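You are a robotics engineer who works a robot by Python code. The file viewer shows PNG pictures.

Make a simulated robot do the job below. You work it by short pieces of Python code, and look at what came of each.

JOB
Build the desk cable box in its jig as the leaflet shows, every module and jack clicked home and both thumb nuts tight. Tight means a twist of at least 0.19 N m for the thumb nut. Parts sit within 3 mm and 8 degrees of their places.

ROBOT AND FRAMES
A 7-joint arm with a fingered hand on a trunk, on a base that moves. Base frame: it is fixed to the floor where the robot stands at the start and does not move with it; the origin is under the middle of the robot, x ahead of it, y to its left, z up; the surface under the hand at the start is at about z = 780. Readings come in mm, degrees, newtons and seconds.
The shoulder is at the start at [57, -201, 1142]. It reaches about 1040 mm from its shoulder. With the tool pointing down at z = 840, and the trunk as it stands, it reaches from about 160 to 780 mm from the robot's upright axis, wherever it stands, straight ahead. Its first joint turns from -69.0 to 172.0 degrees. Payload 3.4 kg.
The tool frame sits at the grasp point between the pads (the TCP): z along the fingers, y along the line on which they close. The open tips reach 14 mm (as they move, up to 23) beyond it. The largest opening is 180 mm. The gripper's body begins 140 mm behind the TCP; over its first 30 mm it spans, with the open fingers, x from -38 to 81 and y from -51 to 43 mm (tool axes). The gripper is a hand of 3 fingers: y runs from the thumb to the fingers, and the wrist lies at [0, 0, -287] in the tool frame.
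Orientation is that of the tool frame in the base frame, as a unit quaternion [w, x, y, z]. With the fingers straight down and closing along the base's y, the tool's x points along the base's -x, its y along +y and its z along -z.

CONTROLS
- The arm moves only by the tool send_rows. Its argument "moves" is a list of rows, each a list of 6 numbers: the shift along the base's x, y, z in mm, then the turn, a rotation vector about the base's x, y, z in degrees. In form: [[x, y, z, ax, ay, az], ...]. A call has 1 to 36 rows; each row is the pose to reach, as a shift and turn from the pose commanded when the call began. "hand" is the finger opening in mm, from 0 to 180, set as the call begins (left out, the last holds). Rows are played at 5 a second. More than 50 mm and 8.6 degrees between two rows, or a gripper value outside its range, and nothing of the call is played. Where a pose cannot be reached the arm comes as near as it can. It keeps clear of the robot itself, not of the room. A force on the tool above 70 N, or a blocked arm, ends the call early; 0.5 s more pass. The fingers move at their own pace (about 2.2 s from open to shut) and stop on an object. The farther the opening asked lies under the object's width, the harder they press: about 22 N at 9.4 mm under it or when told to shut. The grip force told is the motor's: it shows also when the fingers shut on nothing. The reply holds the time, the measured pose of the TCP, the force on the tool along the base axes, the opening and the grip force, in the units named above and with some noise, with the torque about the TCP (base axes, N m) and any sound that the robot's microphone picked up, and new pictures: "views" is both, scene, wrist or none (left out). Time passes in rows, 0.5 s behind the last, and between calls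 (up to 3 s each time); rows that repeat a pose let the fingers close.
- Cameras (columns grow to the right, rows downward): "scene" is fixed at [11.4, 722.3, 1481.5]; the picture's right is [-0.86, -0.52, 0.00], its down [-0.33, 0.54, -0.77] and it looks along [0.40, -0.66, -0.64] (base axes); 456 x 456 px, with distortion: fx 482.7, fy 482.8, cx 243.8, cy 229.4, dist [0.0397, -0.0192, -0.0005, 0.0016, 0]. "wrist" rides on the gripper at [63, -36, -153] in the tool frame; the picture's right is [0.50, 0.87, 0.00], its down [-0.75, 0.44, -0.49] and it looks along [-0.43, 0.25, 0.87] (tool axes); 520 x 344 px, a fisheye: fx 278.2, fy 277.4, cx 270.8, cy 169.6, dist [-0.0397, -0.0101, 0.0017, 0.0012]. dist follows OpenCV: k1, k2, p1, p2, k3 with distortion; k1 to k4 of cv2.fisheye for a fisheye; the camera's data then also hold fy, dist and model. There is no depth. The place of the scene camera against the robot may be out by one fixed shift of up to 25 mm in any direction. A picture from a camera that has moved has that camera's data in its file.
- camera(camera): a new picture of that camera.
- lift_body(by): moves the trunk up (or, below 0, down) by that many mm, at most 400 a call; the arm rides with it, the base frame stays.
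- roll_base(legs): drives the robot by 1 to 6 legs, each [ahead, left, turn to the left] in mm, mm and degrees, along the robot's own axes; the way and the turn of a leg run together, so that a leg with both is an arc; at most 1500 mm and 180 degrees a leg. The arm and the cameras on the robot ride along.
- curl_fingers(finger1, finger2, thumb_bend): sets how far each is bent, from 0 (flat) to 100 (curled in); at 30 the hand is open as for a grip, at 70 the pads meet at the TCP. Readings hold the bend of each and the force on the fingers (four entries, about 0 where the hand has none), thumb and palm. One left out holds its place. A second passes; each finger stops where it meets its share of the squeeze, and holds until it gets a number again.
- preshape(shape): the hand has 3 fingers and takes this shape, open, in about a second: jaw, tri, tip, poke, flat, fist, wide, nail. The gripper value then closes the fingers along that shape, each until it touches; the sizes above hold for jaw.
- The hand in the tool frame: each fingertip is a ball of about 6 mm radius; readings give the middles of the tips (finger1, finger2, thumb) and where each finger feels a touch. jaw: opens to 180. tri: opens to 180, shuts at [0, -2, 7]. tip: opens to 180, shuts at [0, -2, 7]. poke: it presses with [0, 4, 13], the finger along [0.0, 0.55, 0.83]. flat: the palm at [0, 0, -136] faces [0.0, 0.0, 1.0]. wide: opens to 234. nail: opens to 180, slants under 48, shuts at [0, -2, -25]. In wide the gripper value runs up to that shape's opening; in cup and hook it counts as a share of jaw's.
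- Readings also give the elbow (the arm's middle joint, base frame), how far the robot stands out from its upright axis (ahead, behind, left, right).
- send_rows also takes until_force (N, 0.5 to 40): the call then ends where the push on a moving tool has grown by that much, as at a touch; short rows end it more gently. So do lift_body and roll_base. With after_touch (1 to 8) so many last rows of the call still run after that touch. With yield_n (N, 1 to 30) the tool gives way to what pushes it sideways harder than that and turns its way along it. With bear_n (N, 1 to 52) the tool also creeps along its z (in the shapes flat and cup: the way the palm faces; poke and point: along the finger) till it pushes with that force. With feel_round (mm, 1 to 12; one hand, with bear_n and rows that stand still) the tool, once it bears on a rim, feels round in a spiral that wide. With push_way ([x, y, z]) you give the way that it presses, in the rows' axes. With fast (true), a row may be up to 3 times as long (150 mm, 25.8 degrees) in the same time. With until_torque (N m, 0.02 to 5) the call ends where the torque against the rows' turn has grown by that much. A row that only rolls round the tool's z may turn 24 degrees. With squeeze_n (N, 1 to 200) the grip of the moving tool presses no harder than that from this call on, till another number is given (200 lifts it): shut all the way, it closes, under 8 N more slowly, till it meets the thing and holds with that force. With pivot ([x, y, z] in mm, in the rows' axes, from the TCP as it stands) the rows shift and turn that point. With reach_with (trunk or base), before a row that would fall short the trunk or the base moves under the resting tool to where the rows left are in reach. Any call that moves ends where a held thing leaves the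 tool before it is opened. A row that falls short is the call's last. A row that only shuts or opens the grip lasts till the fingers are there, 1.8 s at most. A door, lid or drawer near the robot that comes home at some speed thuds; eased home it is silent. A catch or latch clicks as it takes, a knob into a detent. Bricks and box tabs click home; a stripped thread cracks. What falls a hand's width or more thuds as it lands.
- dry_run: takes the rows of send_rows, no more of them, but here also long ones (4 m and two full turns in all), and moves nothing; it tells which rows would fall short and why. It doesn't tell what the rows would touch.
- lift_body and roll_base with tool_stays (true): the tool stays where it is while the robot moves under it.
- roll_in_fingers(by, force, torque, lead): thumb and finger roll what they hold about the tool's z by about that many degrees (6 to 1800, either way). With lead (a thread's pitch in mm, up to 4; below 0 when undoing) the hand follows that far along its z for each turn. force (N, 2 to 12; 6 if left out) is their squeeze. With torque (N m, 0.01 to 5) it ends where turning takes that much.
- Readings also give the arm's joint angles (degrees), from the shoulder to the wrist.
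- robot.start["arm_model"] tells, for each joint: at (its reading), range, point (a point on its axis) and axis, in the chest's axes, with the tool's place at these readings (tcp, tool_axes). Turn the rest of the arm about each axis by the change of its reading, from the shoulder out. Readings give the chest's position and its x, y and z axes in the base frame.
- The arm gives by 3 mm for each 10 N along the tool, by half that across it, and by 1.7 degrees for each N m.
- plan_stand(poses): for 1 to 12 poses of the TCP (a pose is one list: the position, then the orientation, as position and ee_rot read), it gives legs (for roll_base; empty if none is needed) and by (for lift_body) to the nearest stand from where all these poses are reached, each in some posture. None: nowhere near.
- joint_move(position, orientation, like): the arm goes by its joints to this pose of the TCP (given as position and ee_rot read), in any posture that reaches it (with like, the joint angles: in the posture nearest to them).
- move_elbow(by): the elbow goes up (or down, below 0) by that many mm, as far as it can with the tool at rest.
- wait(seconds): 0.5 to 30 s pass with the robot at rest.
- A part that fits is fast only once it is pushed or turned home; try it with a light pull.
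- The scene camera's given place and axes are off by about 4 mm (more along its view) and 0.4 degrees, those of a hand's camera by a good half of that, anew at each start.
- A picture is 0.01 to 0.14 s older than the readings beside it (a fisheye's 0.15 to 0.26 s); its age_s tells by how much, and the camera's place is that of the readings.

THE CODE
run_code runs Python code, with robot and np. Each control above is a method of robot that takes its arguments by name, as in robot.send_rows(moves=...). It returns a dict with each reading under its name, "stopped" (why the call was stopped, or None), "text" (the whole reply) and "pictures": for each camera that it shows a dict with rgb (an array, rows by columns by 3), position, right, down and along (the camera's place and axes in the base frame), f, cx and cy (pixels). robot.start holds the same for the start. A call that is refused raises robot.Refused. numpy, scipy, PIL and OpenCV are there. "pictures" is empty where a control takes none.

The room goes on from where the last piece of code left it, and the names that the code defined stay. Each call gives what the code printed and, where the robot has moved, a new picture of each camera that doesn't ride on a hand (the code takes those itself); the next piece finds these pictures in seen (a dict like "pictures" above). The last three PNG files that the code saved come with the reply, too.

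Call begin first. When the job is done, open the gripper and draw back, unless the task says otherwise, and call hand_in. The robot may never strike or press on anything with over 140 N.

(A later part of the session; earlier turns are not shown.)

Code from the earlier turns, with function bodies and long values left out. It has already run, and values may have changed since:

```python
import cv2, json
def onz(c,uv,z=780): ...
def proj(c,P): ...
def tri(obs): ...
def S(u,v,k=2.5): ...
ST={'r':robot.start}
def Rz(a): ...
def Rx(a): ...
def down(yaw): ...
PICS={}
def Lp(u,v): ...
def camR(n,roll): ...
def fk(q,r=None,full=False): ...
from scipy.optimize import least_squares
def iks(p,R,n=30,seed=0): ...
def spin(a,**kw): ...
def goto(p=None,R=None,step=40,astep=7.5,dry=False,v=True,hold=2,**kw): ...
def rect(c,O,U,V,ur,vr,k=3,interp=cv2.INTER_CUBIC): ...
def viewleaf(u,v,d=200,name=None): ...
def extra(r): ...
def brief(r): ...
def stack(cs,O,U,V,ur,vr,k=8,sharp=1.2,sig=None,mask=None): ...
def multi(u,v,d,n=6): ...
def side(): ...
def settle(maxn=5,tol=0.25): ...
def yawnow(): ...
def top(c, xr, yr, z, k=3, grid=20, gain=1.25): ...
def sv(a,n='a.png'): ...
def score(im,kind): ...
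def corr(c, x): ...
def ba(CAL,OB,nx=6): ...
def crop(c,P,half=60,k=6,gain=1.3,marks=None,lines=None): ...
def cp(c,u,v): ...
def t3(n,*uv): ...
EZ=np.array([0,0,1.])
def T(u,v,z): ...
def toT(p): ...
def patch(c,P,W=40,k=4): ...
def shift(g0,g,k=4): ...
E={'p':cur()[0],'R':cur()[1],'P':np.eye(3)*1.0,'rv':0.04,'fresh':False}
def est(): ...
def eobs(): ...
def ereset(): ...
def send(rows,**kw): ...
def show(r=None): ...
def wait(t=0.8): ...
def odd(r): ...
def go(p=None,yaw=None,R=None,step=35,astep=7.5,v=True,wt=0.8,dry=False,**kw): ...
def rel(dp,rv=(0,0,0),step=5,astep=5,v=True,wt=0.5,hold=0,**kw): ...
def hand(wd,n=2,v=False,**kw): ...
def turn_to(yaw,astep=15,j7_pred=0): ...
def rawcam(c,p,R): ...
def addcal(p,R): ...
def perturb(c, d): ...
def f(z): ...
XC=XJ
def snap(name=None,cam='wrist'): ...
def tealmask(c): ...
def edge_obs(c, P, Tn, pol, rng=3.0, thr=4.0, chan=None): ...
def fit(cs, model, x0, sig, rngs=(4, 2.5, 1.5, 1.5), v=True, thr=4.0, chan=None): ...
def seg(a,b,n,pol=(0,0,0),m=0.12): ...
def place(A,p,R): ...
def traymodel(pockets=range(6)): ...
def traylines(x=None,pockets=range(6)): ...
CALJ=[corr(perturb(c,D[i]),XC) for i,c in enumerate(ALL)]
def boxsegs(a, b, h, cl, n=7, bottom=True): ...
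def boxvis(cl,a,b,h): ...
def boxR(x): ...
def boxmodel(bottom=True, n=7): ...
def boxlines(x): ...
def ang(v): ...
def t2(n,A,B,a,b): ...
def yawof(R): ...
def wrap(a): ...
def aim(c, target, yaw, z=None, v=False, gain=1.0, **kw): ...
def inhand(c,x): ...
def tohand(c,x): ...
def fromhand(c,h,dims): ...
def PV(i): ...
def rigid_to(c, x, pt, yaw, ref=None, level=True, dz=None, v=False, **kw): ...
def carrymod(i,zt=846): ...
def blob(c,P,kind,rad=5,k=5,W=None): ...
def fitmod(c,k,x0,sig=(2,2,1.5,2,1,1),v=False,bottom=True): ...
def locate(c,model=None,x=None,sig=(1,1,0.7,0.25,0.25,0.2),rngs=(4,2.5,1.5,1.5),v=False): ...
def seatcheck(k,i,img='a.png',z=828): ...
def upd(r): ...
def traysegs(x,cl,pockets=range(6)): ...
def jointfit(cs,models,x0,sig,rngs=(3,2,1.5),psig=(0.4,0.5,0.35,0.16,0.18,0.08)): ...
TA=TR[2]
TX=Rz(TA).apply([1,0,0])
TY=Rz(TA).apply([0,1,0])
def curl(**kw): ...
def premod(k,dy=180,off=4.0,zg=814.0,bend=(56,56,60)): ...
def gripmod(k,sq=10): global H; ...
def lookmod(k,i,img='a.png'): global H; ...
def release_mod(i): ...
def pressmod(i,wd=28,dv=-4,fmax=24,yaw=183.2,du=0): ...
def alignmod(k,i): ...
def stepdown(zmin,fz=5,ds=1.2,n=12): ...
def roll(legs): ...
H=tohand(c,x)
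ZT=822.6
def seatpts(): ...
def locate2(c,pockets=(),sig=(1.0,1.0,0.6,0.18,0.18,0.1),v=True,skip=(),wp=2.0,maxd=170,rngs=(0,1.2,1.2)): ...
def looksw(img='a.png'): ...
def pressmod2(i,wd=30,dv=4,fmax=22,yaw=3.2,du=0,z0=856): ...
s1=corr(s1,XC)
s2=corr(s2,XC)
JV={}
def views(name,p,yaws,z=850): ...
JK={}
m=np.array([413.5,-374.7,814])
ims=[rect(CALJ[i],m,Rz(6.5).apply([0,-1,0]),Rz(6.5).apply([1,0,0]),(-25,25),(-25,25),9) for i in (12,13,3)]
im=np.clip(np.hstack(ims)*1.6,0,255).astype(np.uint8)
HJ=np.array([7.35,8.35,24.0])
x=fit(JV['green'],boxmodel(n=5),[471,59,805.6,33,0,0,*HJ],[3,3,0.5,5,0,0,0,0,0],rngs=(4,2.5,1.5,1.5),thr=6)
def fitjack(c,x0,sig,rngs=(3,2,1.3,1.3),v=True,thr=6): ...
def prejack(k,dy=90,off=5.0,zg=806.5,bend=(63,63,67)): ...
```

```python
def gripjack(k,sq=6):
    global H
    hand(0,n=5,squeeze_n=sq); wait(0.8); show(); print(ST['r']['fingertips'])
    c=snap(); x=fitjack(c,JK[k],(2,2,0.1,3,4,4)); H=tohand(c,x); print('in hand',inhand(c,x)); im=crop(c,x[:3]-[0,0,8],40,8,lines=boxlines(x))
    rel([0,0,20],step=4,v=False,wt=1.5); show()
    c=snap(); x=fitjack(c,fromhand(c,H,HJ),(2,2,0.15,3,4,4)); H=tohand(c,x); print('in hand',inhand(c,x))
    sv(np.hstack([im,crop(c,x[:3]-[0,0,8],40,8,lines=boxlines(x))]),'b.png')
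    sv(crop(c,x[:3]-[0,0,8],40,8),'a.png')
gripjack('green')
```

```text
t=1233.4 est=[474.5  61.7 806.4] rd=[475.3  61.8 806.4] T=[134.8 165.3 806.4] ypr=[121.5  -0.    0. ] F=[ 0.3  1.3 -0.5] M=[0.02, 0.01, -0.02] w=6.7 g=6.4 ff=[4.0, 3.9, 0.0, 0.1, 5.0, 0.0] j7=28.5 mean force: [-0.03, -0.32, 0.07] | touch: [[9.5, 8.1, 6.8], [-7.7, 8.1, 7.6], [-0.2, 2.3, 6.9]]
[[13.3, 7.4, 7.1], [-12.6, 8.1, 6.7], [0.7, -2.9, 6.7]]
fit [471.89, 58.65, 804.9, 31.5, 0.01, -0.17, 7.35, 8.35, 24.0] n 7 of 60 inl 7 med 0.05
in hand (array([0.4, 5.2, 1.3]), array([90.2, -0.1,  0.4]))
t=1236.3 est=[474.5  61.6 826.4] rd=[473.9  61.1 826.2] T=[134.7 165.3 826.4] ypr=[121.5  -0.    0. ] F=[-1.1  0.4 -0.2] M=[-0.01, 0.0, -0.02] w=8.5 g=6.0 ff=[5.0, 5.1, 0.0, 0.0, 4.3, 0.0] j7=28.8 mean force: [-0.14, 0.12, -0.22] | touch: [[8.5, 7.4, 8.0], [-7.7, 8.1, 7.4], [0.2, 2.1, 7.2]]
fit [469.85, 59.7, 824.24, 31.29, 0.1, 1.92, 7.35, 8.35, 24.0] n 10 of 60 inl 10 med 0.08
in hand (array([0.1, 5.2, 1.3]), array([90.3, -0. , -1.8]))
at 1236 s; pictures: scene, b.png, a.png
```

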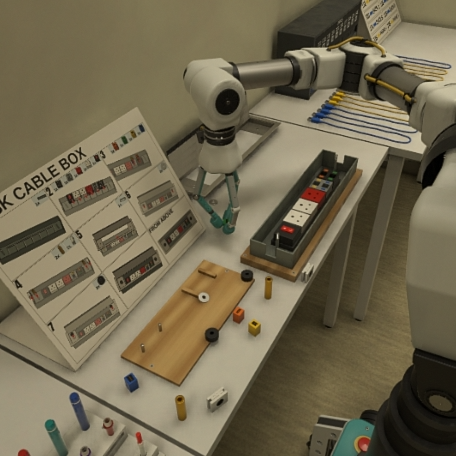

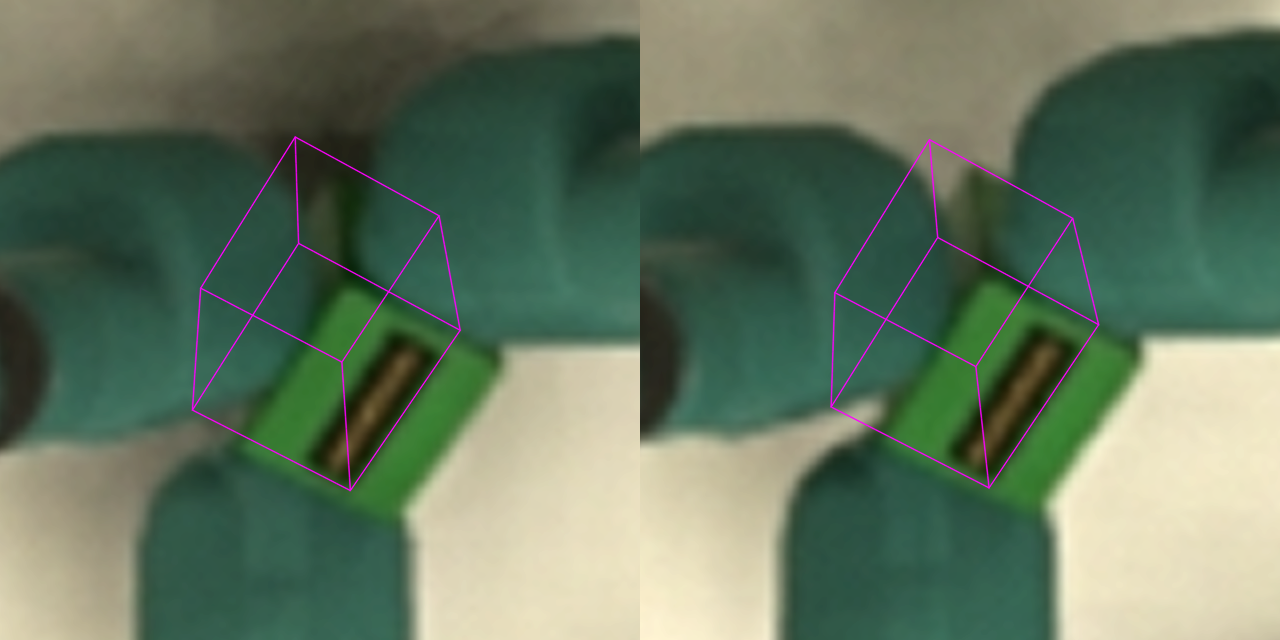

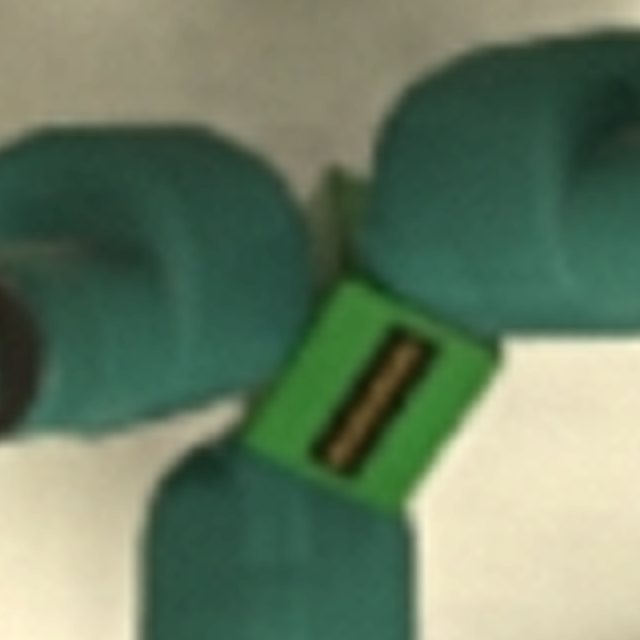

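```python
CH={'green':[0,1,-1],'orange':[1,-0.5,-0.5],'yellow':[0.6,0.4,-1],'blue':[-0.3,-0.7,1]}
def heldjack(c,k,x0,sig=(2,2,0.25,3,3,3),v=True,img=None,usebot=True):
    cc=dict(c); cc['tm']=np.zeros(c['rgb'].shape[:2],np.uint8)
    x=np.array(x0,float); x0=x.copy(); sig=np.array(sig,float); a,b,h=x[6:9]
    cl=boxR(x).inv().apply(c['position']-x[:3]); sx,sy=np.sign(cl[:2])
    C=[(a,b),(-a,b),(-a,-b),(a,-b)]; N=[(0,1),(-1,0),(0,-1),(1,0)]
    At=np.vstack([seg((*C[i],0),(*C[(i+1)%4],0),8,(-N[i][0],-N[i][1],0),0.18) for i in range(4)])
    Ab=np.vstack([seg((sx*a,sy*b,-h),(sx*a-sx*3,sy*b,-h),3,(0,0,0),0.3),seg((sx*a,sy*b,-h),(sx*a,sy*b-sy*3,-h),3,(0,0,0),0.3),seg((sx*a,sy*b,-h),(sx*a,sy*b,-h*0.55),4,(0,0,0),0.2)])
    for it,rg in enumerate((6,3,2,1.5,1.3)):
        o1=edge_obs(cc,*place(At,x[:3],boxR(x)),rng=rg,thr=4,chan=CH[k])
        o2=edge_obs(cc,*place(Ab,x[:3],boxR(x)),rng=min(rg*1.3,2.5),thr=4) if (it>=2 and usebot) else None
        def f(z):
            y=np.r_[z,x[6:]]; out=[0.6*(z-x0[:6])/(sig if o2 else sig*[1,1,1,1,0.05,0.05]),np.sum((proj(c,place(At,y[:3],boxR(y))[0])-o1[0])*o1[1],1)[o1[2]]]
            if o2: out.append(np.sum((proj(c,place(Ab,y[:3],boxR(y))[0])-o2[0])*o2[1],1)[o2[2]])
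            e=np.concatenate(out[1:]); s_=max(0.4,rg/3); return np.r_[out[0],np.sign(e)*s_*np.sqrt(np.log1p((e/s_)**2))]
        o=least_squares(f,x[:6]); x[:6]=o.x
    p,R=c['pose']; bot=R.inv().apply(x[:3]+boxR(x).apply([0,0,-h])-p)
    if v: print('jack top',inhand(c,x),'bottom',bot,'n',o1[2].sum(),o2[2].sum() if o2 else 0,'res',np.round(np.abs(o.fun[6:]).mean(),2))
    if img: sv(np.hstack([crop(c,x[:3]-[0,0,8],32,10),crop(c,x[:3]-[0,0,8],32,10,lines=boxlines(x))]),img)
    return x
c=snap(); x=heldjack(c,'green',fromhand(c,(np.array([0.3,9.5,1.3]),down(0).inv()*Rz(-90)),HJ),img='a.png'); H=tohand(c,x)
```

```text
jack top (array([-0.6,  9.9,  1.3]), array([89.6, -1.3, -2.1])) bottom [-1.4  9.4 25.3] n 32 10 res 0.2
at 1236 s; pictures: a.png
```

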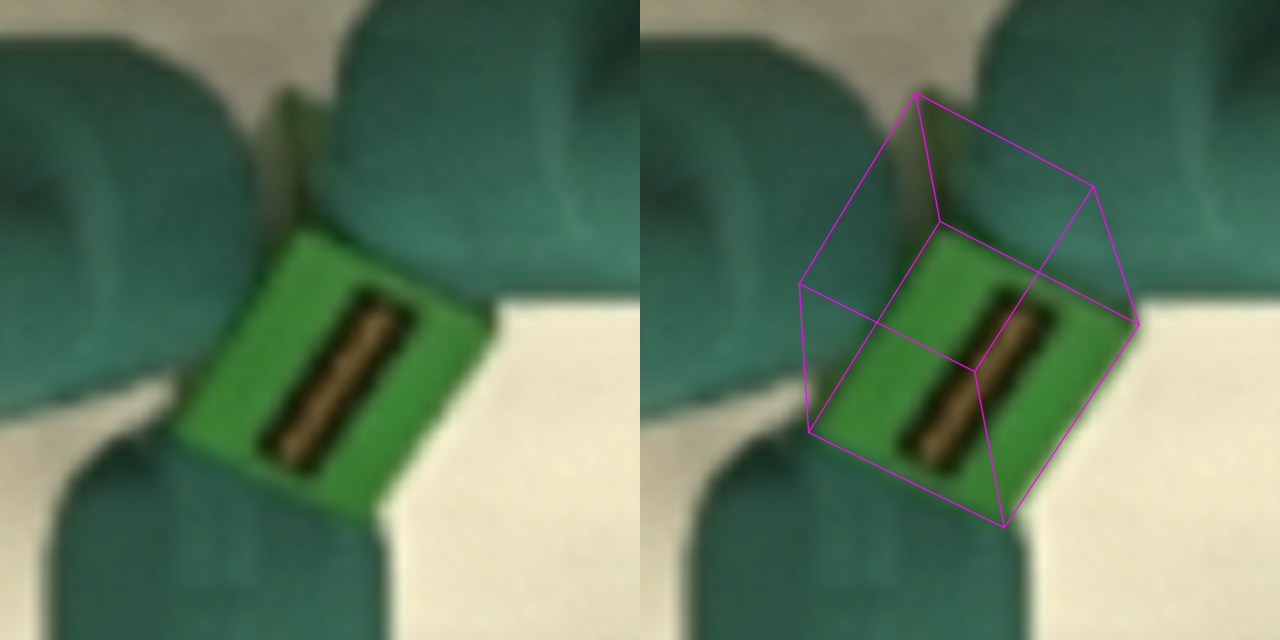

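```python
def touchavg(n=8):
    a=[]
    for i in range(n):
        r=wait(0.5); t=r.get('touch')
        if t and all(q is not None for q in t): a.append(t)
    return np.mean(a,0)
ta=touchavg(); print(ta,'centre x',(ta[0,0]+ta[1,0])/2,'y',ta[2,1]+7.25)
HOLE={'green':(-11.5,PV(0)),'orange':(11.5,PV(0)),'blue':(-11.5,PV(1)),'yellow':(11.5,PV(1))}
def jbot(H): return H[0]+H[1].apply([0,0,-24])
def lookjack(k,img='a.png'):
    global H
    c=locate2(snap()); x=heldjack(c,k,fromhand(c,H,HJ),sig=(1,1,0.1,2,0.4,0.4),usebot=False,v=False)
    pk=T(*HOLE[k],ZT); e=toT(x[:3]+boxR(x).apply([0,0,-24]))-toT(pk); dy=(x[3]-TA+90)%180-90
    print('inhand',inhand(c,x)[0],'| bottom-hole (u,v,z)',np.round(e,2).tolist(),'dyaw',round(dy,2),'tilt',np.round(x[4:6],2).tolist())
    u,v_=HOLE[k]; hl=[[T(u+a,v_+b,ZT) for a,b in ((7.75,8.75),(-7.75,8.75),(-7.75,-8.75),(7.75,-8.75),(7.75,8.75))]]
    if img: sv(crop(c,x[:3]-[0,0,12],70,8,lines=boxlines(x)+hl,marks=[p[0] for p in seatpts()],gain=1.5),img)
    return c,x,e,dy
def carryjack(k,zb=7):
    global H
    go([*E['p'][:2],895],v=False,step=15)
    cand=[Rz(TA+a)*H[1].inv() for a in (0,180)]; Rt=min(cand,key=lambda R:abs(wrap(yawof(R)-93)))
    p=T(*HOLE[k],ZT+zb)-Rt.apply(jbot(H))
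    go([*p[:2],895],v=False,step=25); turn_to(yawof(Rt),astep=10)
    go([*p[:2],895],R=Rt,v=False,step=25,wt=1.2); go(p,R=Rt,step=8,until_force=2.5,wt=1.2)
def alignjack(k,zb=3):
    for j in range(4):
        c,x,e,dy=lookjack(k)
        if j and np.hypot(e[0],e[1])<0.55 and abs(dy)<1.2: break
        g=1 if j==0 else 0.7
        rel(-g*(e[0]*TX+e[1]*TY)+(zb-e[2])*EZ,(0,0,-dy*g if abs(dy)>0.6 else 0),step=2,until_force=2.5,wt=1.2,v=False)
    return c,x,e,dy
c=snap(); x0=fromhand(c,H,HJ); x0[2]+=0.8; x=heldjack(c,'green',x0,sig=(2,2,0.1,3,3,3)); H=tohand(c,x)
carryjack('green'); c,x,e,dy=alignjack('green')
```

```text
[[ 8.8  7.7  5.9]
 [-7.9  7.9  6.9]
 [-0.1  1.9  6.9]] centre x 0.46875000000000044 y 9.1
jack top (array([-0.4,  9.8,  0.5]), array([90.3, -1.3, -3.3])) bottom [-1.8  9.3 24.4] n 32 10 res 0.2
t=1254.1 est=[ 354.1 -233.8  853.9] rd=[ 353.7 -236.3  854.2] T=[  -1.7 -123.1  853.9] ypr=[93.4  3.3  1.3] F=[-1.1 -0.2 -0.2] M=[0.03, 0.03, -0.01] w=7.1 g=5.8 ff=[5.3, 5.8, 0.0, 0.0, 3.7, 0.1] j7=22.7 mean force: [-0.03, 0.19, -0.18] | touch: [[8.9, 7.9, 6.4], [-8.1, 8.2, 6.4], [-0.3, 1.4, 7.2]]
locate [-0.39, -1.38, -1.63, -0.03, 0.02, -0.02] edges 40 40 pts 6 0.05
inhand [-0.3  9.9  0.5] | bottom-hole (u,v,z) [0.29, -2.06, 8.06] dyaw -0.66 tilt [0.1, -0.33]
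locate [-0.04, -0.45, -0.42, 0.03, 0.02, 0.02] edges 40 40 pts 6 0.15
inhand [ 0.1 10.1  0.5] | bottom-hole (u,v,z) [-0.62, -0.48, 2.33] dyaw 0.71 tilt [0.04, -0.15]
locate [0.33, -0.57, -0.17, 0.13, 0.01, 0.04] edges 40 40 pts 6 0.1
inhand [ 0.1 10.1  0.5] | bottom-hole (u,v,z) [-0.44, -0.56, 2.74] dyaw 0.07 tilt [0.23, -0.05]
locate [-0.77, -0.92, -0.88, 0.04, 0.03, 0.1] edges 40 40 pts 6 0.09
inhand [-0.4 10.2  0.5] | bottom-hole (u,v,z) [0.33, 1.08, 3.47] dyaw -0.61 tilt [0.16, -0.12]
at 1262 s; pictures: scene, a.png
```

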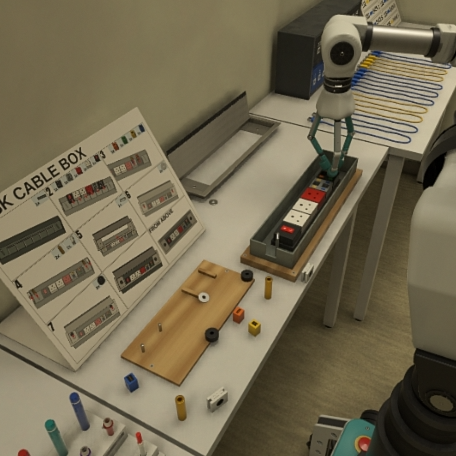

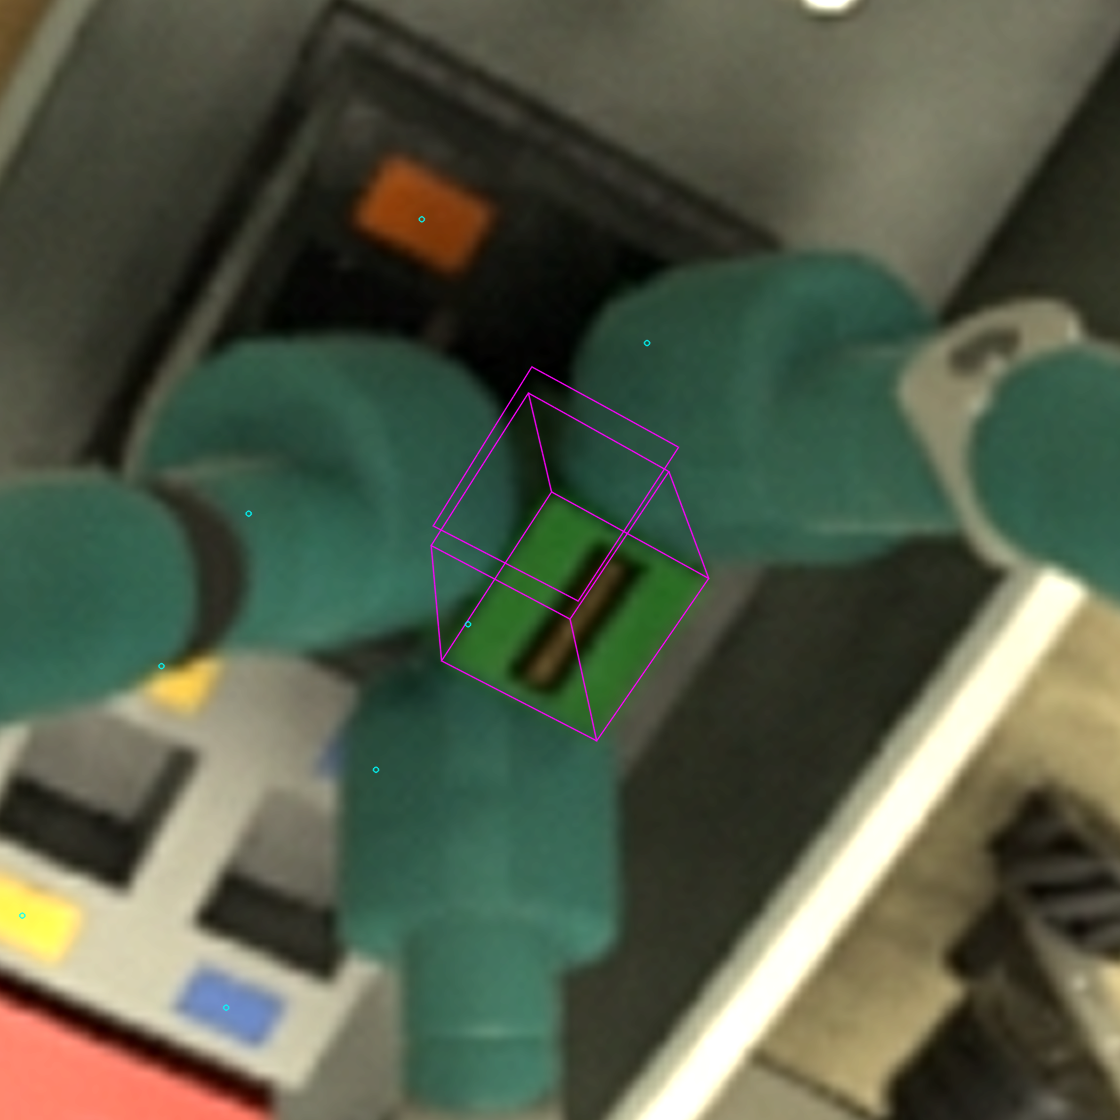

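```python
def softdown(n=10,ds=1.0,fz=4,k=0.3,zmin=-1e9,wt=0.6):
    F=np.zeros(3)
    for j in range(n):
        if E['p'][2]<=zmin: break
        lat=np.where(np.abs(F[:2])>0.6,np.clip(F[:2]*k,-0.8,0.8),0)
        rel([*lat,-ds],step=3,v=False,wt=wt); rr=ST['r']; F=np.array(rr['mean force']); print(round(E['p'][2],1),rr['position'],F,rr['finger forces'][:2],rr['finger forces'][4])
        if F[2]>fz: break
softdown(10)
c,x,e,dy=lookjack('green')
```

```text
848.1 [355.6, -233.0, 847.8] [ 0.1 -0.4 -0.3] [5.9, 5.6] 3.2
847.1 [353.0, -233.3, 847.3] [-0.3  0.2 -0.3] [5.8, 5.6] 3.2
846.1 [353.0, -232.5, 846.1] [ 0.4  0.2 -0.4] [5.9, 5.6] 3.2
845.0 [354.4, -231.3, 843.0] [-0.   0.3 -0.1] [5.9, 5.7] 3.2
844.0 [354.7, -231.4, 842.8] [-0.2  0.3  0.4] [5.8, 5.9] 3.2
842.9 [353.5, -231.2, 842.3] [-0.3  0.1  0.1] [5.9, 5.7] 3.2
841.9 [353.8, -231.3, 842.0] [-0.4  0.4  0.9] [5.8, 5.8] 3.2
841.0 [353.0, -231.5, 842.6] [0.3 0.2 2. ] [5.8, 5.8] 3.5
840.1 [352.8, -231.7, 842.3] [0.7 0.9 2.8] [5.8, 6.0] 3.7
839.1 [353.8, -232.5, 839.5] [0.8 0.8 2.5] [6.0, 6.2] 3.8
locate [0.04, -0.43, -0.65, 0.01, 0.02, 0.01] edges 36 36 pts 6 0.09
inhand [-0.7  9.7  0.5] | bottom-hole (u,v,z) [0.23, 1.03, -6.69] dyaw 0.24 tilt [0.27, -0.05]
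at 1273 s; pictures: scene, a.png
```

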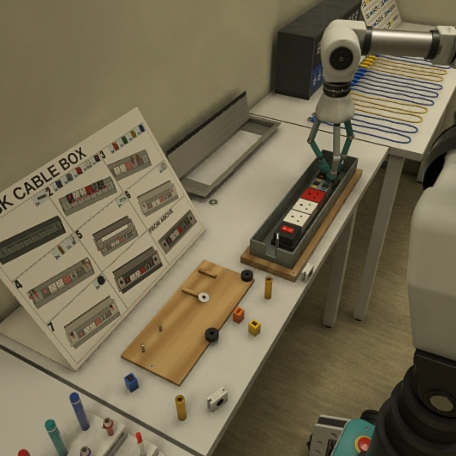

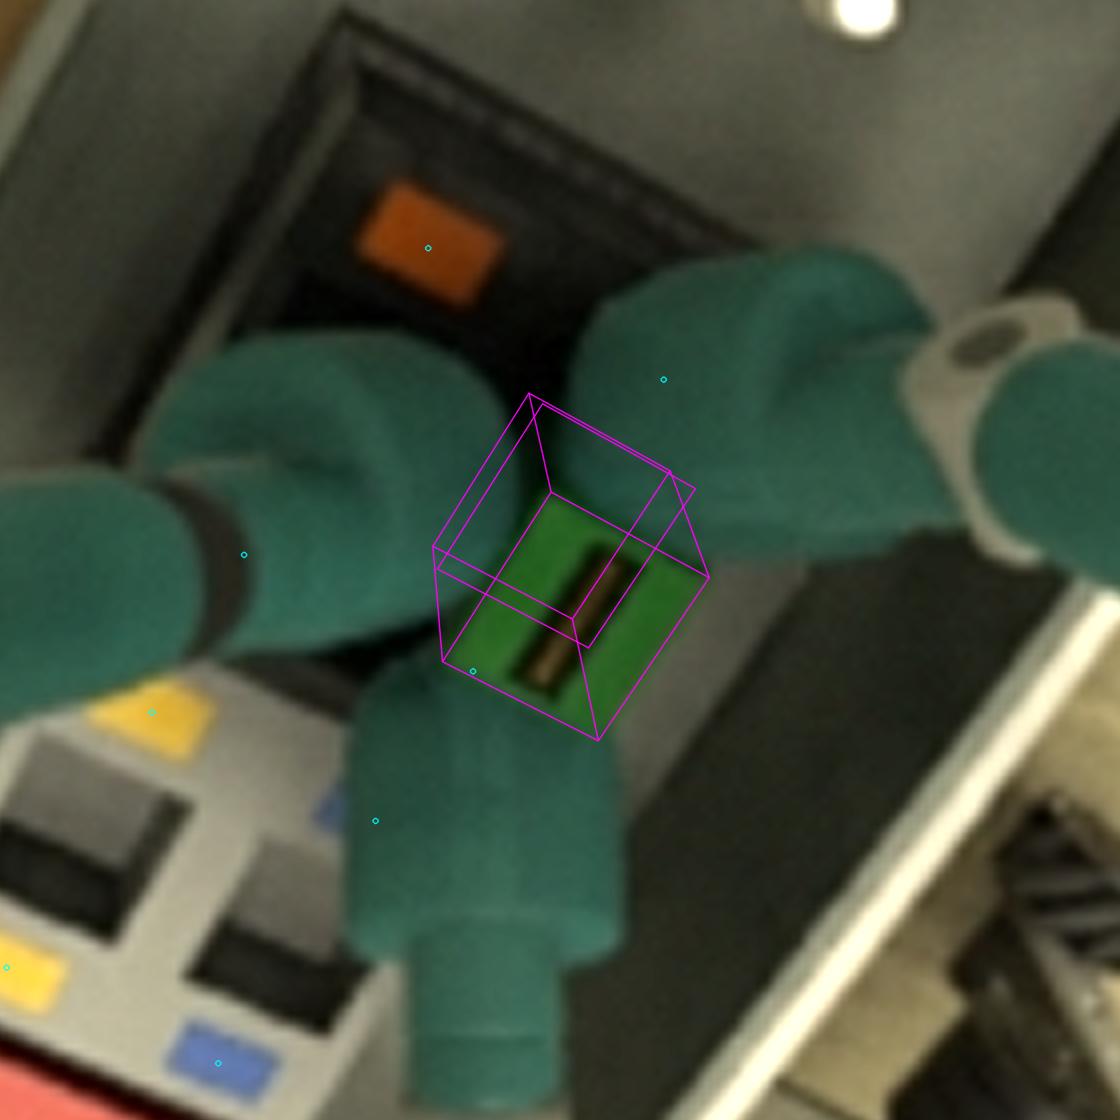

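```python
def pressjack(k,fmax=20):
    hand(30,n=2); rel([0,0,26],step=5,until_force=4,v=False)
    hand(0,n=3,squeeze_n=8); tgt=T(*HOLE[k],0); go([*tgt[:2],864],93.2,v=False,wt=1)
    c=locate2(snap()); aim(c,tgt,93.2,wt=0.6)
    rel([0,0,-16],step=2,until_force=2.5,wt=0.5,v=False); out=[]
    for j in range(22):
        r=rel([0,0,-1.5],step=1.5,wt=0.5,v=False); rr=ST['r']; out.append((round(E['p'][2],1).item(),rr['position'][2],rr.get('mean force')[2]))
        if rr['force'][2]>fmax: break
    print(out); print(rr['finger forces'],rr.get('touch'))
    rel([0,0,880-E['p'][2]],step=6,v=False); hand(70); wait(0.6)
    c=locate2(snap()); x=heldjack(c,k,np.r_[T(*HOLE[k],832),TA,0,0,HJ],sig=(0.4,0.4,4,1,0.3,0.3),usebot=False,v=False)
    print('seated top',toT(x[:3])-[*HOLE[k],0],x[3])
    sv(crop(c,x[:3],60,8,lines=boxlines(x)[:1],gain=1.5),'a.png')
pressjack('green')
```

```text
locate [-1.32, 0.43, -1.4, 0.05, 0.02, 0.09] edges 34 34 pts 5 0.12
!! t=1283.6 est=[ 343.8 -233.7  857.1] rd=[ 346.  -233.9  857.1] T=[ -12.  -122.4  857.1] ypr=[93.4 -0.   0. ] F=[ 0.9  0.1 -1.6] M=[0.0, 0.0, 0.0] w=0.1 g=7.7 ff=[0.1, 0.0, 0.1, 0.0, 0.0, 0.0] j7=20.3 stopped in row 7: FORCE
>>> 1293.3 heard: snap
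!! t=1293.3 est=[ 343.8 -233.7  843.9] rd=[ 341.6 -234.5  846.6] T=[ -12.  -122.4  843.9] ypr=[93.3 -0.   0. ] F=[-0.5 -1.   8.5] M=[0.01, 0.03, 0.0] w=0.1 g=8.0 ff=[0.0, 0.1, 0.0, 0.0, 0.0, 0.0] j7=19.8 heard: snap
[(855.6, 855.5, -0.33), (854.2, 854.5, 0.15), (852.9, 853.3, 2.46), (851.4, 853.1, 4.63), (849.9, 851.3, 6.13), (848.4, 850.8, 7.15), (846.9, 849.7, 9.16), (845.4, 848.3, 8.82), (843.9, 846.6, 8.89), (842.4, 846.4, 10.54), (840.9, 846.2, 13.71), (839.4, 845.3, 15.65), (837.9, 845.1, 18.06), (836.4, 844.8, 22.66)]
[0.0, 0.0, 0.1, 0.1, 0.1, 0.0] None
locate [-1.09, 0.11, -1.9, -0.03, 0.04, 0.12] edges 32 32 pts 9 0.08
seated top [ -0.1  -0.3 831. ] 2.97661862862249
at 1302 s; pictures: scene, a.png
```

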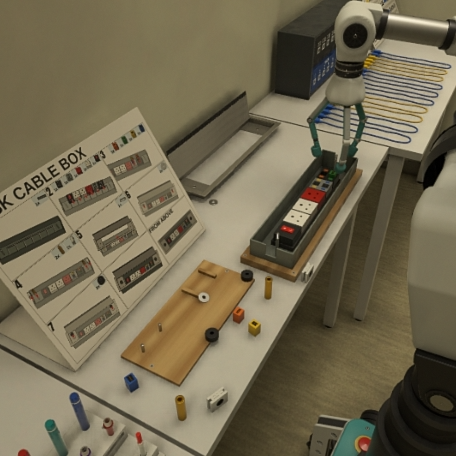

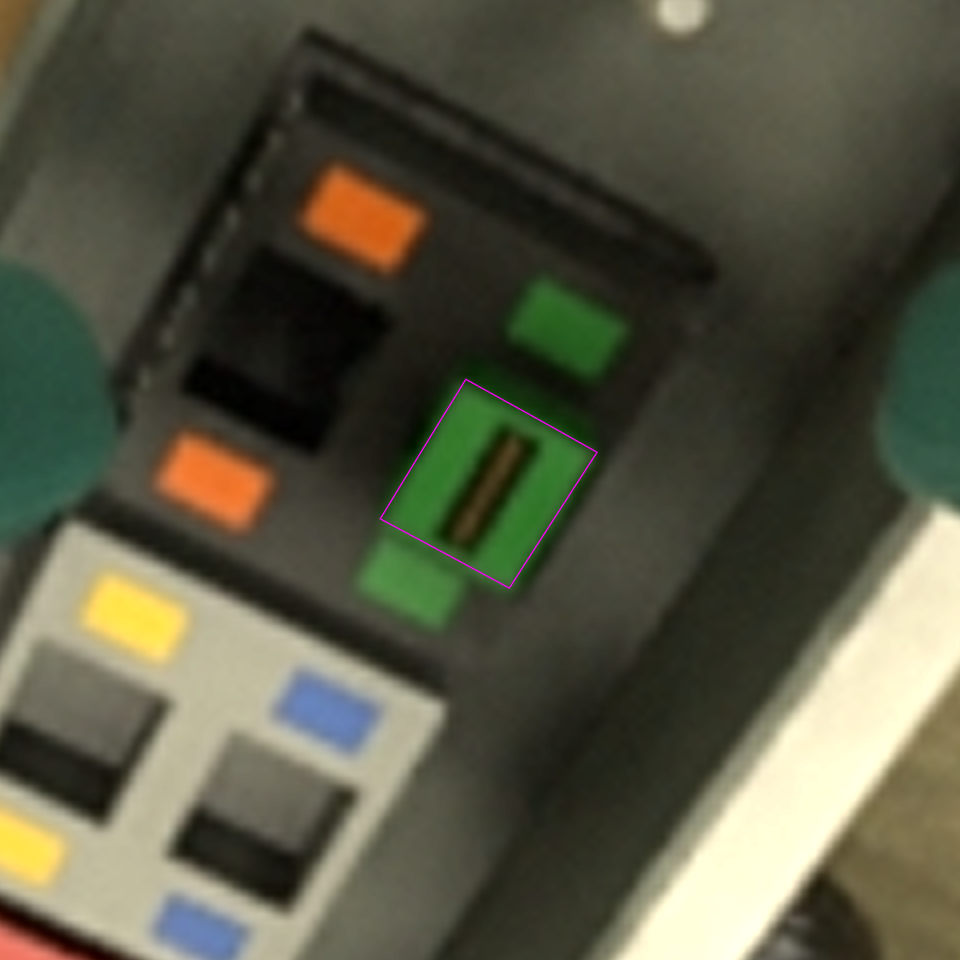

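```python
def prejack(k,dy=90,off=6.0,zg=806.3,bend=(63,63,67),wd=46):
    m=JK[k]; yaw=m[3]+dy
    if E['p'][2]<880: go([*E['p'][:2],890],v=False,step=15)
    hand(wd,n=1)
    tgt=m[:3]-down(yaw).apply([0,off,0]); go([*tgt[:2],890],v=False,wt=1.5); turn_to(yaw); go([*tgt[:2],890],yaw,v=False); go([*tgt[:2],830],yaw,v=False,until_force=3,step=10,wt=1.2)
    for it in range(2):
        c=snap(); x0=JK[k].copy(); x0[2]=805.5; x=fitjack(c,x0,(3,3,0.08,3,0,0),rngs=(5,3,1.5,1.3)); JK[k]=x
        yaw=x[3]+dy; tgt=x[:3]-down(yaw).apply([0,off,0]); print('pose',c['pose'][0],'target',tgt)
        if it==0:
            sv(crop(c,x[:3]-[0,0,8],70,6,lines=boxlines(x)),'a.png')
            aim(c,tgt,yaw,wt=0.5); rel([0,0,zg-E['p'][2]],step=3,until_force=2.5,wt=1.0,v=False)
        elif np.linalg.norm((tgt-c['pose'][0])[:2])>0.8: aim(c,tgt,yaw,wt=0.8)
    curl(finger1=bend[0],finger2=bend[1],thumb_bend=bend[2]); wait(0.6); print(ST['r']['fingertips'],ST['r']['finger forces'])
    c=snap(); x=fitjack(c,JK[k],(2,2,0.1,2,0,0)); JK[k]=x
    print('in hand',inhand(c,x))
    sv(np.hstack([crop(c,x[:3]-[0,0,8],40,8),crop(c,x[:3]-[0,0,8],40,8,lines=boxlines(x))]),'b.png')
    return c
c=prejack('orange')
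```

```text
fit [322.86, 245.21, 805.5, -1.77, 0.0, 0.0, 7.35, 8.35, 24.0] n 60 of 60 inl 59 med 0.09
pose [328.4 244.7 832.2] target [328.9 245.  805.5]
fit [321.49, 244.66, 805.5, -1.62, 0.0, 0.0, 7.35, 8.35, 24.0] n 60 of 60 inl 59 med 0.15
pose [329.6 244.3 807.6] target [327.5 244.5 805.5]
[[19.0, 11.2, 6.9], [-20.0, 11.2, 6.9], [0.5, -13.5, 7.1]] [0.0, 0.0, 0.0, 0.0, 0.0, 0.1]
fit [321.81, 245.36, 805.5, -0.86, 0.0, 0.0, 7.35, 8.35, 24.0] n 52 of 60 inl 49 med 0.15
in hand (array([-0. ,  6.4,  3.9]), array([89.2, -0.1,  0.2]))
at 1325 s; pictures: scene, a.png, b.png
```

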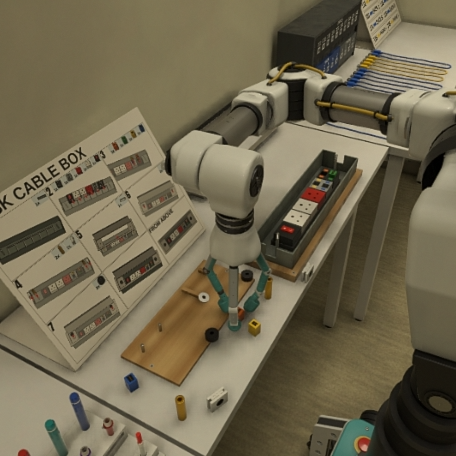

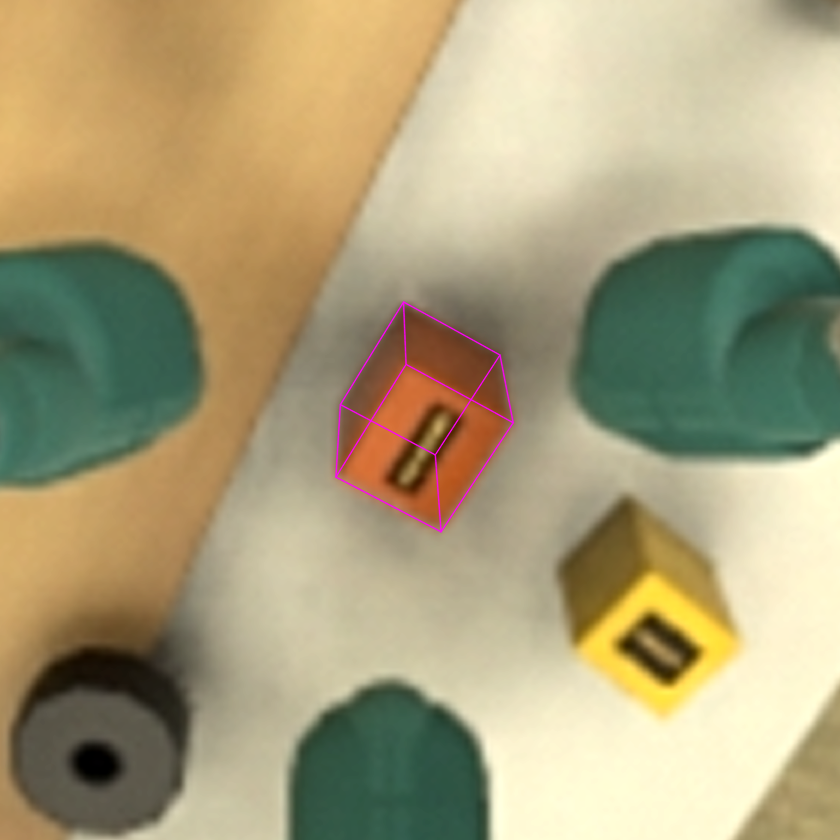

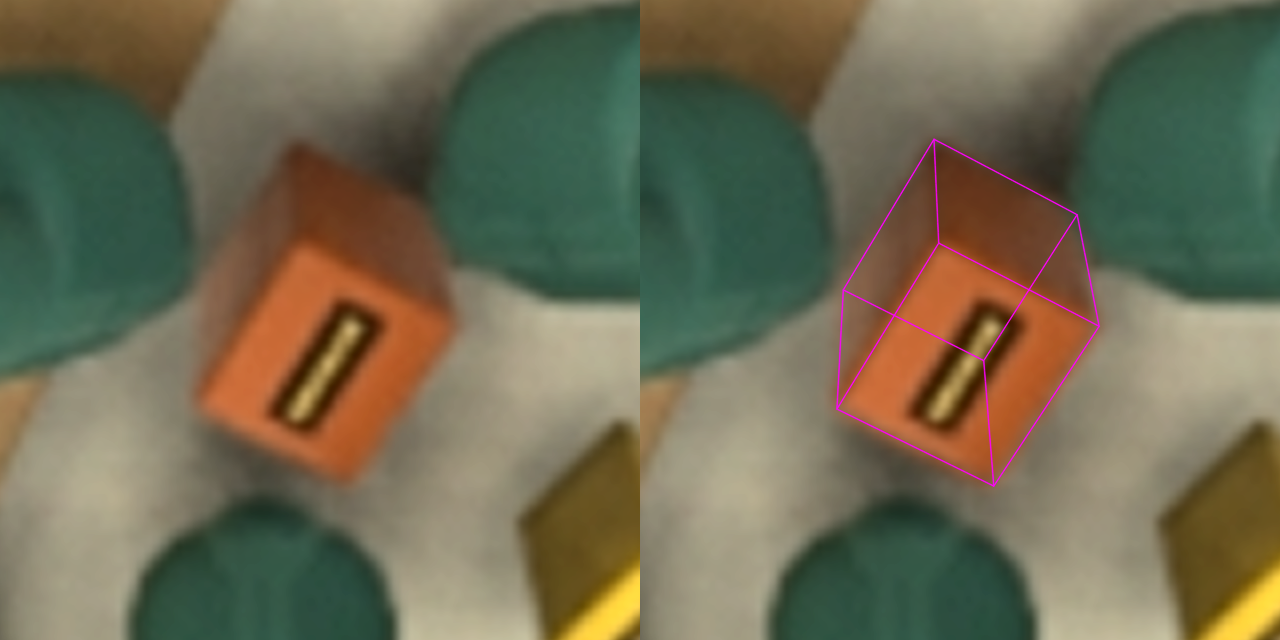

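```python
show(); rel([0,0,-1.5],step=2,wt=1); c=snap(); print(c['pose'][0])
def gripjack(k,sq=6):
    global H
    z0=0.5*(E['p'][2]+snap()['pose'][0][2])-805.5
    hand(0,n=5,squeeze_n=sq); wait(0.8); show()
    rel([0,0,20],step=4,v=False,wt=1.5)
    ta=touchavg(5); print('touch centre',(ta[0,0]+ta[1,0])/2,ta[2,1]+7.25,'z0',z0)
    c=snap(); x=heldjack(c,k,fromhand(c,(np.array([0,ta[2,1]+7.6,z0-0.4]),down(0).inv()*Rz(-90)),HJ),sig=(2,2,0.1,3,3,3),img='b.png'); H=tohand(c,x)
gripjack('orange')
```

```text
t=1324.8 est=[327.  244.7 806.6] rd=[327.5 246.2 808.4] T=[ -2.4 356.2 806.6] ypr=[88.3 -0.   0. ] F=[ 0.  -0.1 -0.3] M=[-0.02, 0.03, -0.01] w=16.2 g=0.0 ff=[0.0, 0.0, 0.0, 0.0, 0.0, 0.1] j7=99.1 mean force: [-0.17, 0.22, -0.15]
t=1326.7 est=[327.2 244.8 805.2] rd=[329.3 245.6 805.5] T=[ -2.2 356.3 805.2] ypr=[88.3 -0.   0. ] F=[ 0.2  0.5 -0.2] M=[0.0, 0.0, 0.01] w=16.2 g=0.0 ff=[0.0, 0.0, 0.1, 0.0, 0.0, 0.0] j7=99.0 mean force: [-0.03, -0.2, 0.1]
[329.3 245.3 807.7]
t=1329.1 est=[327.2 244.8 805.2] rd=[329.3 245.6 805.5] T=[ -2.2 356.3 805.2] ypr=[88.3 -0.   0. ] F=[ 0.  -1.3  0.3] M=[-0.03, 0.03, -0.02] w=9.5 g=6.2 ff=[5.0, 5.0, 0.0, 0.1, 3.7, 0.0] j7=99.0 mean force: [-0.25, 0.2, -0.11] | touch: [[9.4, 7.1, 6.2], [-8.1, 7.1, 6.0], [0.0, 1.3, 6.0]]
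touch centre -0.47000000000000064 8.99 z0 0.9390278049742165
jack top (array([-0.3, 10. ,  0.5]), array([89.7,  0.6, -0.9])) bottom [-0.7 10.3 24.5] n 32 9 res 0.23
at 1335 s; pictures: scene, b.png
```

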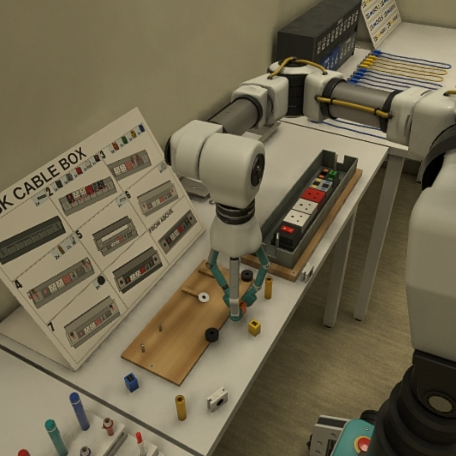

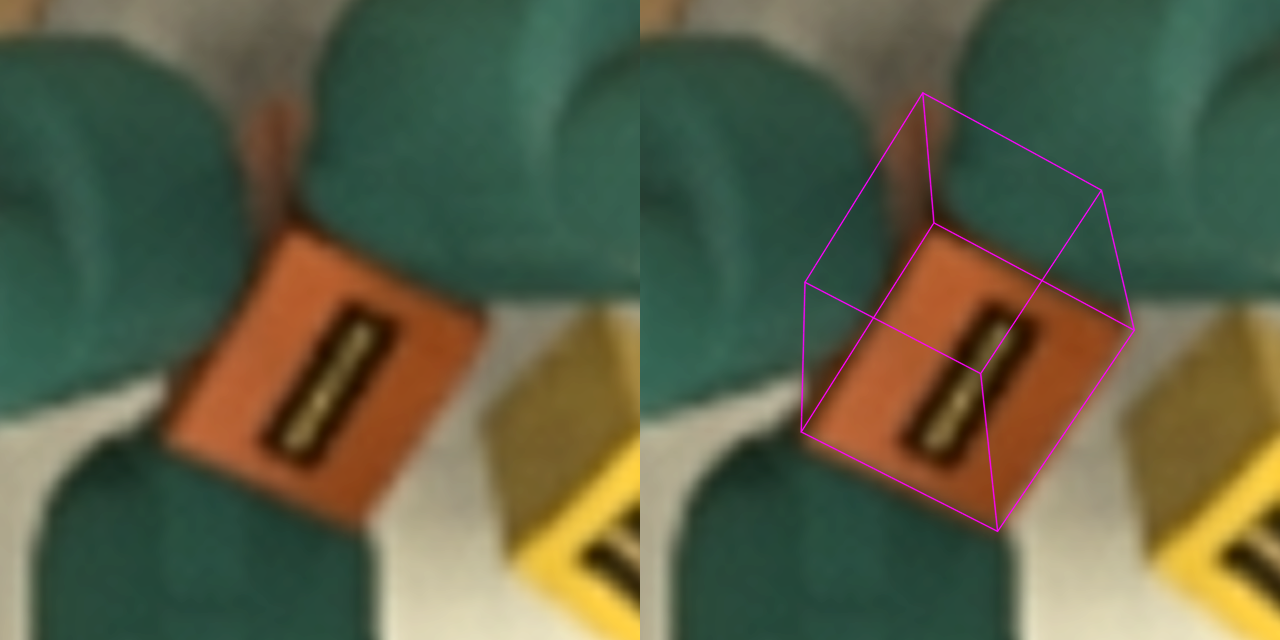

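```python
carryjack('orange',zb=11); c,x,e,dy=alignjack('orange')
softdown(10)
c,x,e,dy=lookjack('orange')
```

```text
t=1349.3 est=[ 377.2 -232.4  858.3] rd=[ 376.9 -233.1  858.9] T=[  21.4 -122.9  858.3] ypr=[92.9  0.9 -0.6] F=[ 0.4  0.6 -0.1] M=[0.0, 0.0, 0.0] w=8.7 g=6.2 ff=[5.9, 5.8, 0.0, 0.1, 2.5, 0.1] j7=21.0 mean force: [-0.15, -0.08, -0.13] | touch: [[8.0, 6.8, 6.1], [-8.7, 7.2, 5.9], [0.1, 2.1, 7.7]]
locate [-0.64, -0.39, 0.07, 0.01, 0.03, 0.02] edges 32 32 pts 3 0.12
inhand [-0.4  9.9  0.5] | bottom-hole (u,v,z) [0.13, -0.87, 11.86] dyaw 0.49 tilt [0.1, 0.02]
locate [-1.02, -0.77, 0.19, 0.07, 0.03, 0.05] edges 30 30 pts 3 0.11
inhand [-0.5  9.9  0.5] | bottom-hole (u,v,z) [0.57, -0.07, 2.9] dyaw 0.49 tilt [0.11, -0.01]
locate [-1.0, -0.85, 0.21, 0.06, 0.03, 0.04] edges 30 30 pts 3 0.11
inhand [-0.4  9.9  0.5] | bottom-hole (u,v,z) [0.56, -0.09, 2.92] dyaw 0.54 tilt [0.11, -0.02]
locate [-1.92, -0.55, 0.34, 0.13, 0.06, 0.06] edges 30 30 pts 3 0.1
inhand [-0.5  9.9  0.5] | bottom-hole (u,v,z) [-0.53, -0.07, 3.45] dyaw 0.4 tilt [0.07, 0.11]
848.7 [375.9, -232.0, 848.9] [-0.4 -0.1 -0.5] [5.9, 5.8] 2.5
847.7 [374.9, -232.0, 848.6] [-0.  -0.2  0.3] [5.9, 5.8] 2.5
846.8 [376.3, -231.5, 847.7] [0.1 0.1 0.2] [6.0, 5.7] 2.5
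845.9 [376.6, -230.7, 846.4] [ 0.  -0.4 -0.1] [5.8, 5.9] 2.4
844.9 [376.1, -231.0, 845.7] [-0. -0.  0.] [6.0, 5.9] 2.3
844.0 [376.7, -231.5, 844.3] [ 0.  -0.8  0. ] [6.1, 5.9] 2.4
842.9 [377.5, -232.3, 842.8] [-0.   0.1 -0.1] [5.9, 6.0] 2.4
842.0 [375.9, -231.6, 843.2] [-0.2 -0.4  0.1] [6.1, 5.9] 2.3
841.2 [375.4, -231.5, 844.1] [ 0.4 -0.5  0.7] [6.3, 5.8] 2.6
840.2 [375.2, -229.9, 841.1] [0.5 0.1 1.5] [6.2, 6.0] 2.6
locate [0.82, -1.62, -0.22, 0.06, -0.01, 0.18] edges 30 30 pts 3 0.11
inhand [-0.4 10.   0.5] | bottom-hole (u,v,z) [-1.03, -0.16, -4.78] dyaw 0.53 tilt [0.11, 0.07]
at 1366 s; pictures: scene, a.png
```

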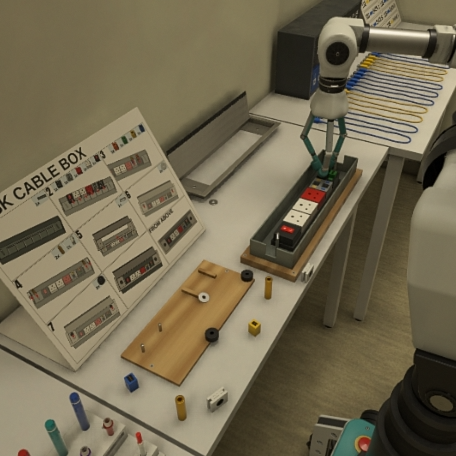

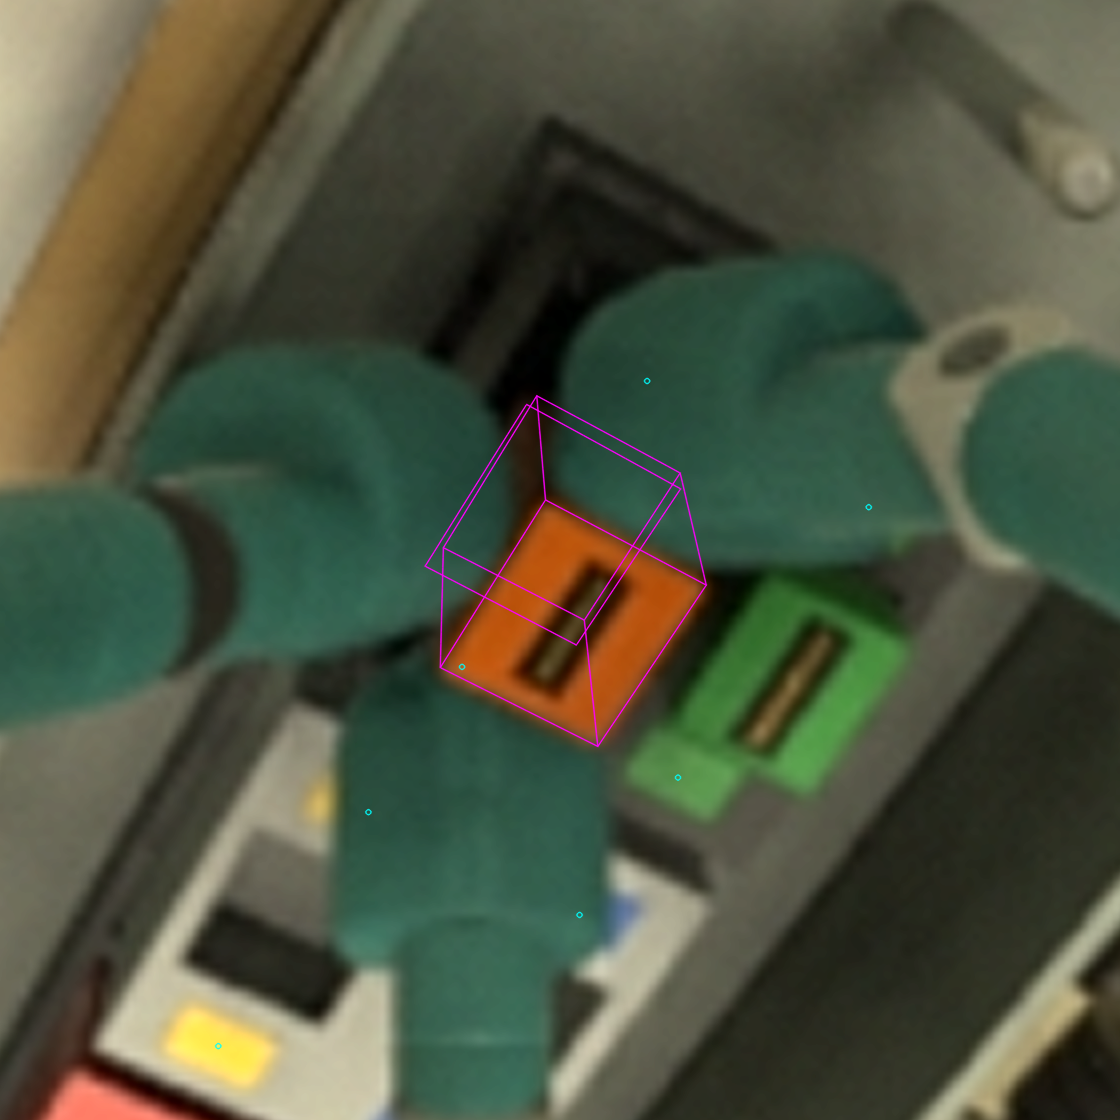

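```python
def pressjack(k,fmax=20):
    curl(finger1=64,finger2=64,thumb_bend=69); r=wait(0.5); print(r['fingertips'],r['finger forces'])
    rel([0,0,26],step=5,until_force=4,v=False)
    hand(0,n=3,squeeze_n=8); tgt=T(*HOLE[k],0); go([*tgt[:2],866],93.2,v=False,wt=1)
    c=locate2(snap()); aim(c,tgt,93.2,wt=0.6)
    rel([0,0,-16],step=2,until_force=2.5,wt=0.5,v=False); out=[]
    for j in range(22):
        r=rel([0,0,-1.5],step=1.5,wt=0.5,v=False); rr=ST['r']; out.append((round(E['p'][2],1).item(),rr['position'][2],rr.get('mean force')[2]))
        if rr['force'][2]>fmax: break
    print(out); print(rr['finger forces'],rr.get('touch'))
    rel([0,0,880-E['p'][2]],step=6,v=False); hand(70); wait(0.6)
    c=locate2(snap()); x=heldjack(c,k,np.r_[T(*HOLE[k],831),TA,0,0,HJ],sig=(0.4,0.4,4,1,0.3,0.3),usebot=False,v=False)
    print('seated top',toT(x[:3])-[*HOLE[k],0],x[3])
    sv(crop(c,x[:3],60,8,lines=boxlines(x)[:1],gain=1.5),'a.png')
softdown(2,fz=3)
pressjack('orange')
```

```text
839.2 [375.9, -231.2, 839.5] [ 0.9 -0.7  3.2] [6.9, 6.1] 2.9
[[17.1, 9.6, 7.1], [-16.3, 10.5, 6.7], [-0.9, -9.3, 7.1]] [0.0, 0.1, 0.1, 0.0, 0.0, 0.0]
locate [-0.1, 0.22, -0.2, -0.08, 0.02, 0.17] edges 33 33 pts 4 0.13
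!! t=1377.4 est=[ 366.9 -232.2  854.7] rd=[ 366.5 -233.   854.7] T=[  11.1 -122.2  854.7] ypr=[93.2 -0.   0. ] F=[0.4 0.5 0.4] M=[-0.01, -0.01, -0.02] w=0.0 g=7.5 ff=[0.0, 0.1, 0.1, 0.0, 0.1, 0.0] j7=20.4 stopped in row 8: FORCE
>>> 1385.6 heard: snap
!! t=1385.6 est=[ 366.9 -232.2  842.6] rd=[ 367.4 -232.2  846.6] T=[  11.1 -122.2  842.6] ypr=[93.2 -0.   0. ] F=[ 0.7 -2.   8. ] M=[-0.07, -0.02, 0.03] w=0.0 g=8.1 ff=[0.0, 0.1, 0.0, 0.0, 0.1, 0.0] j7=20.5 heard: snap
[(853.1, 852.8, -0.08), (851.6, 853.3, 2.9), (850.1, 851.2, 4.92), (848.6, 851.3, 5.31), (847.1, 850.2, 7.51), (845.6, 849.6, 9.31), (844.1, 847.2, 7.3), (842.6, 846.4, 8.21), (841.1, 845.1, 10.3), (839.6, 844.9, 12.17), (838.1, 844.8, 14.95), (836.6, 844.5, 18.77), (835.1, 844.5, 19.48), (833.6, 844.4, 21.65)]
[0.1, 0.0, 0.0, 0.0, 0.1, 0.0] None
locate [-0.96, -0.74, -0.42, -0.08, 0.05, -0.0] edges 32 32 pts 7 0.11
seated top [ -0.2  -0.3 832.1] 3.0481402381437706
at 1396 s; pictures: scene, a.png
```

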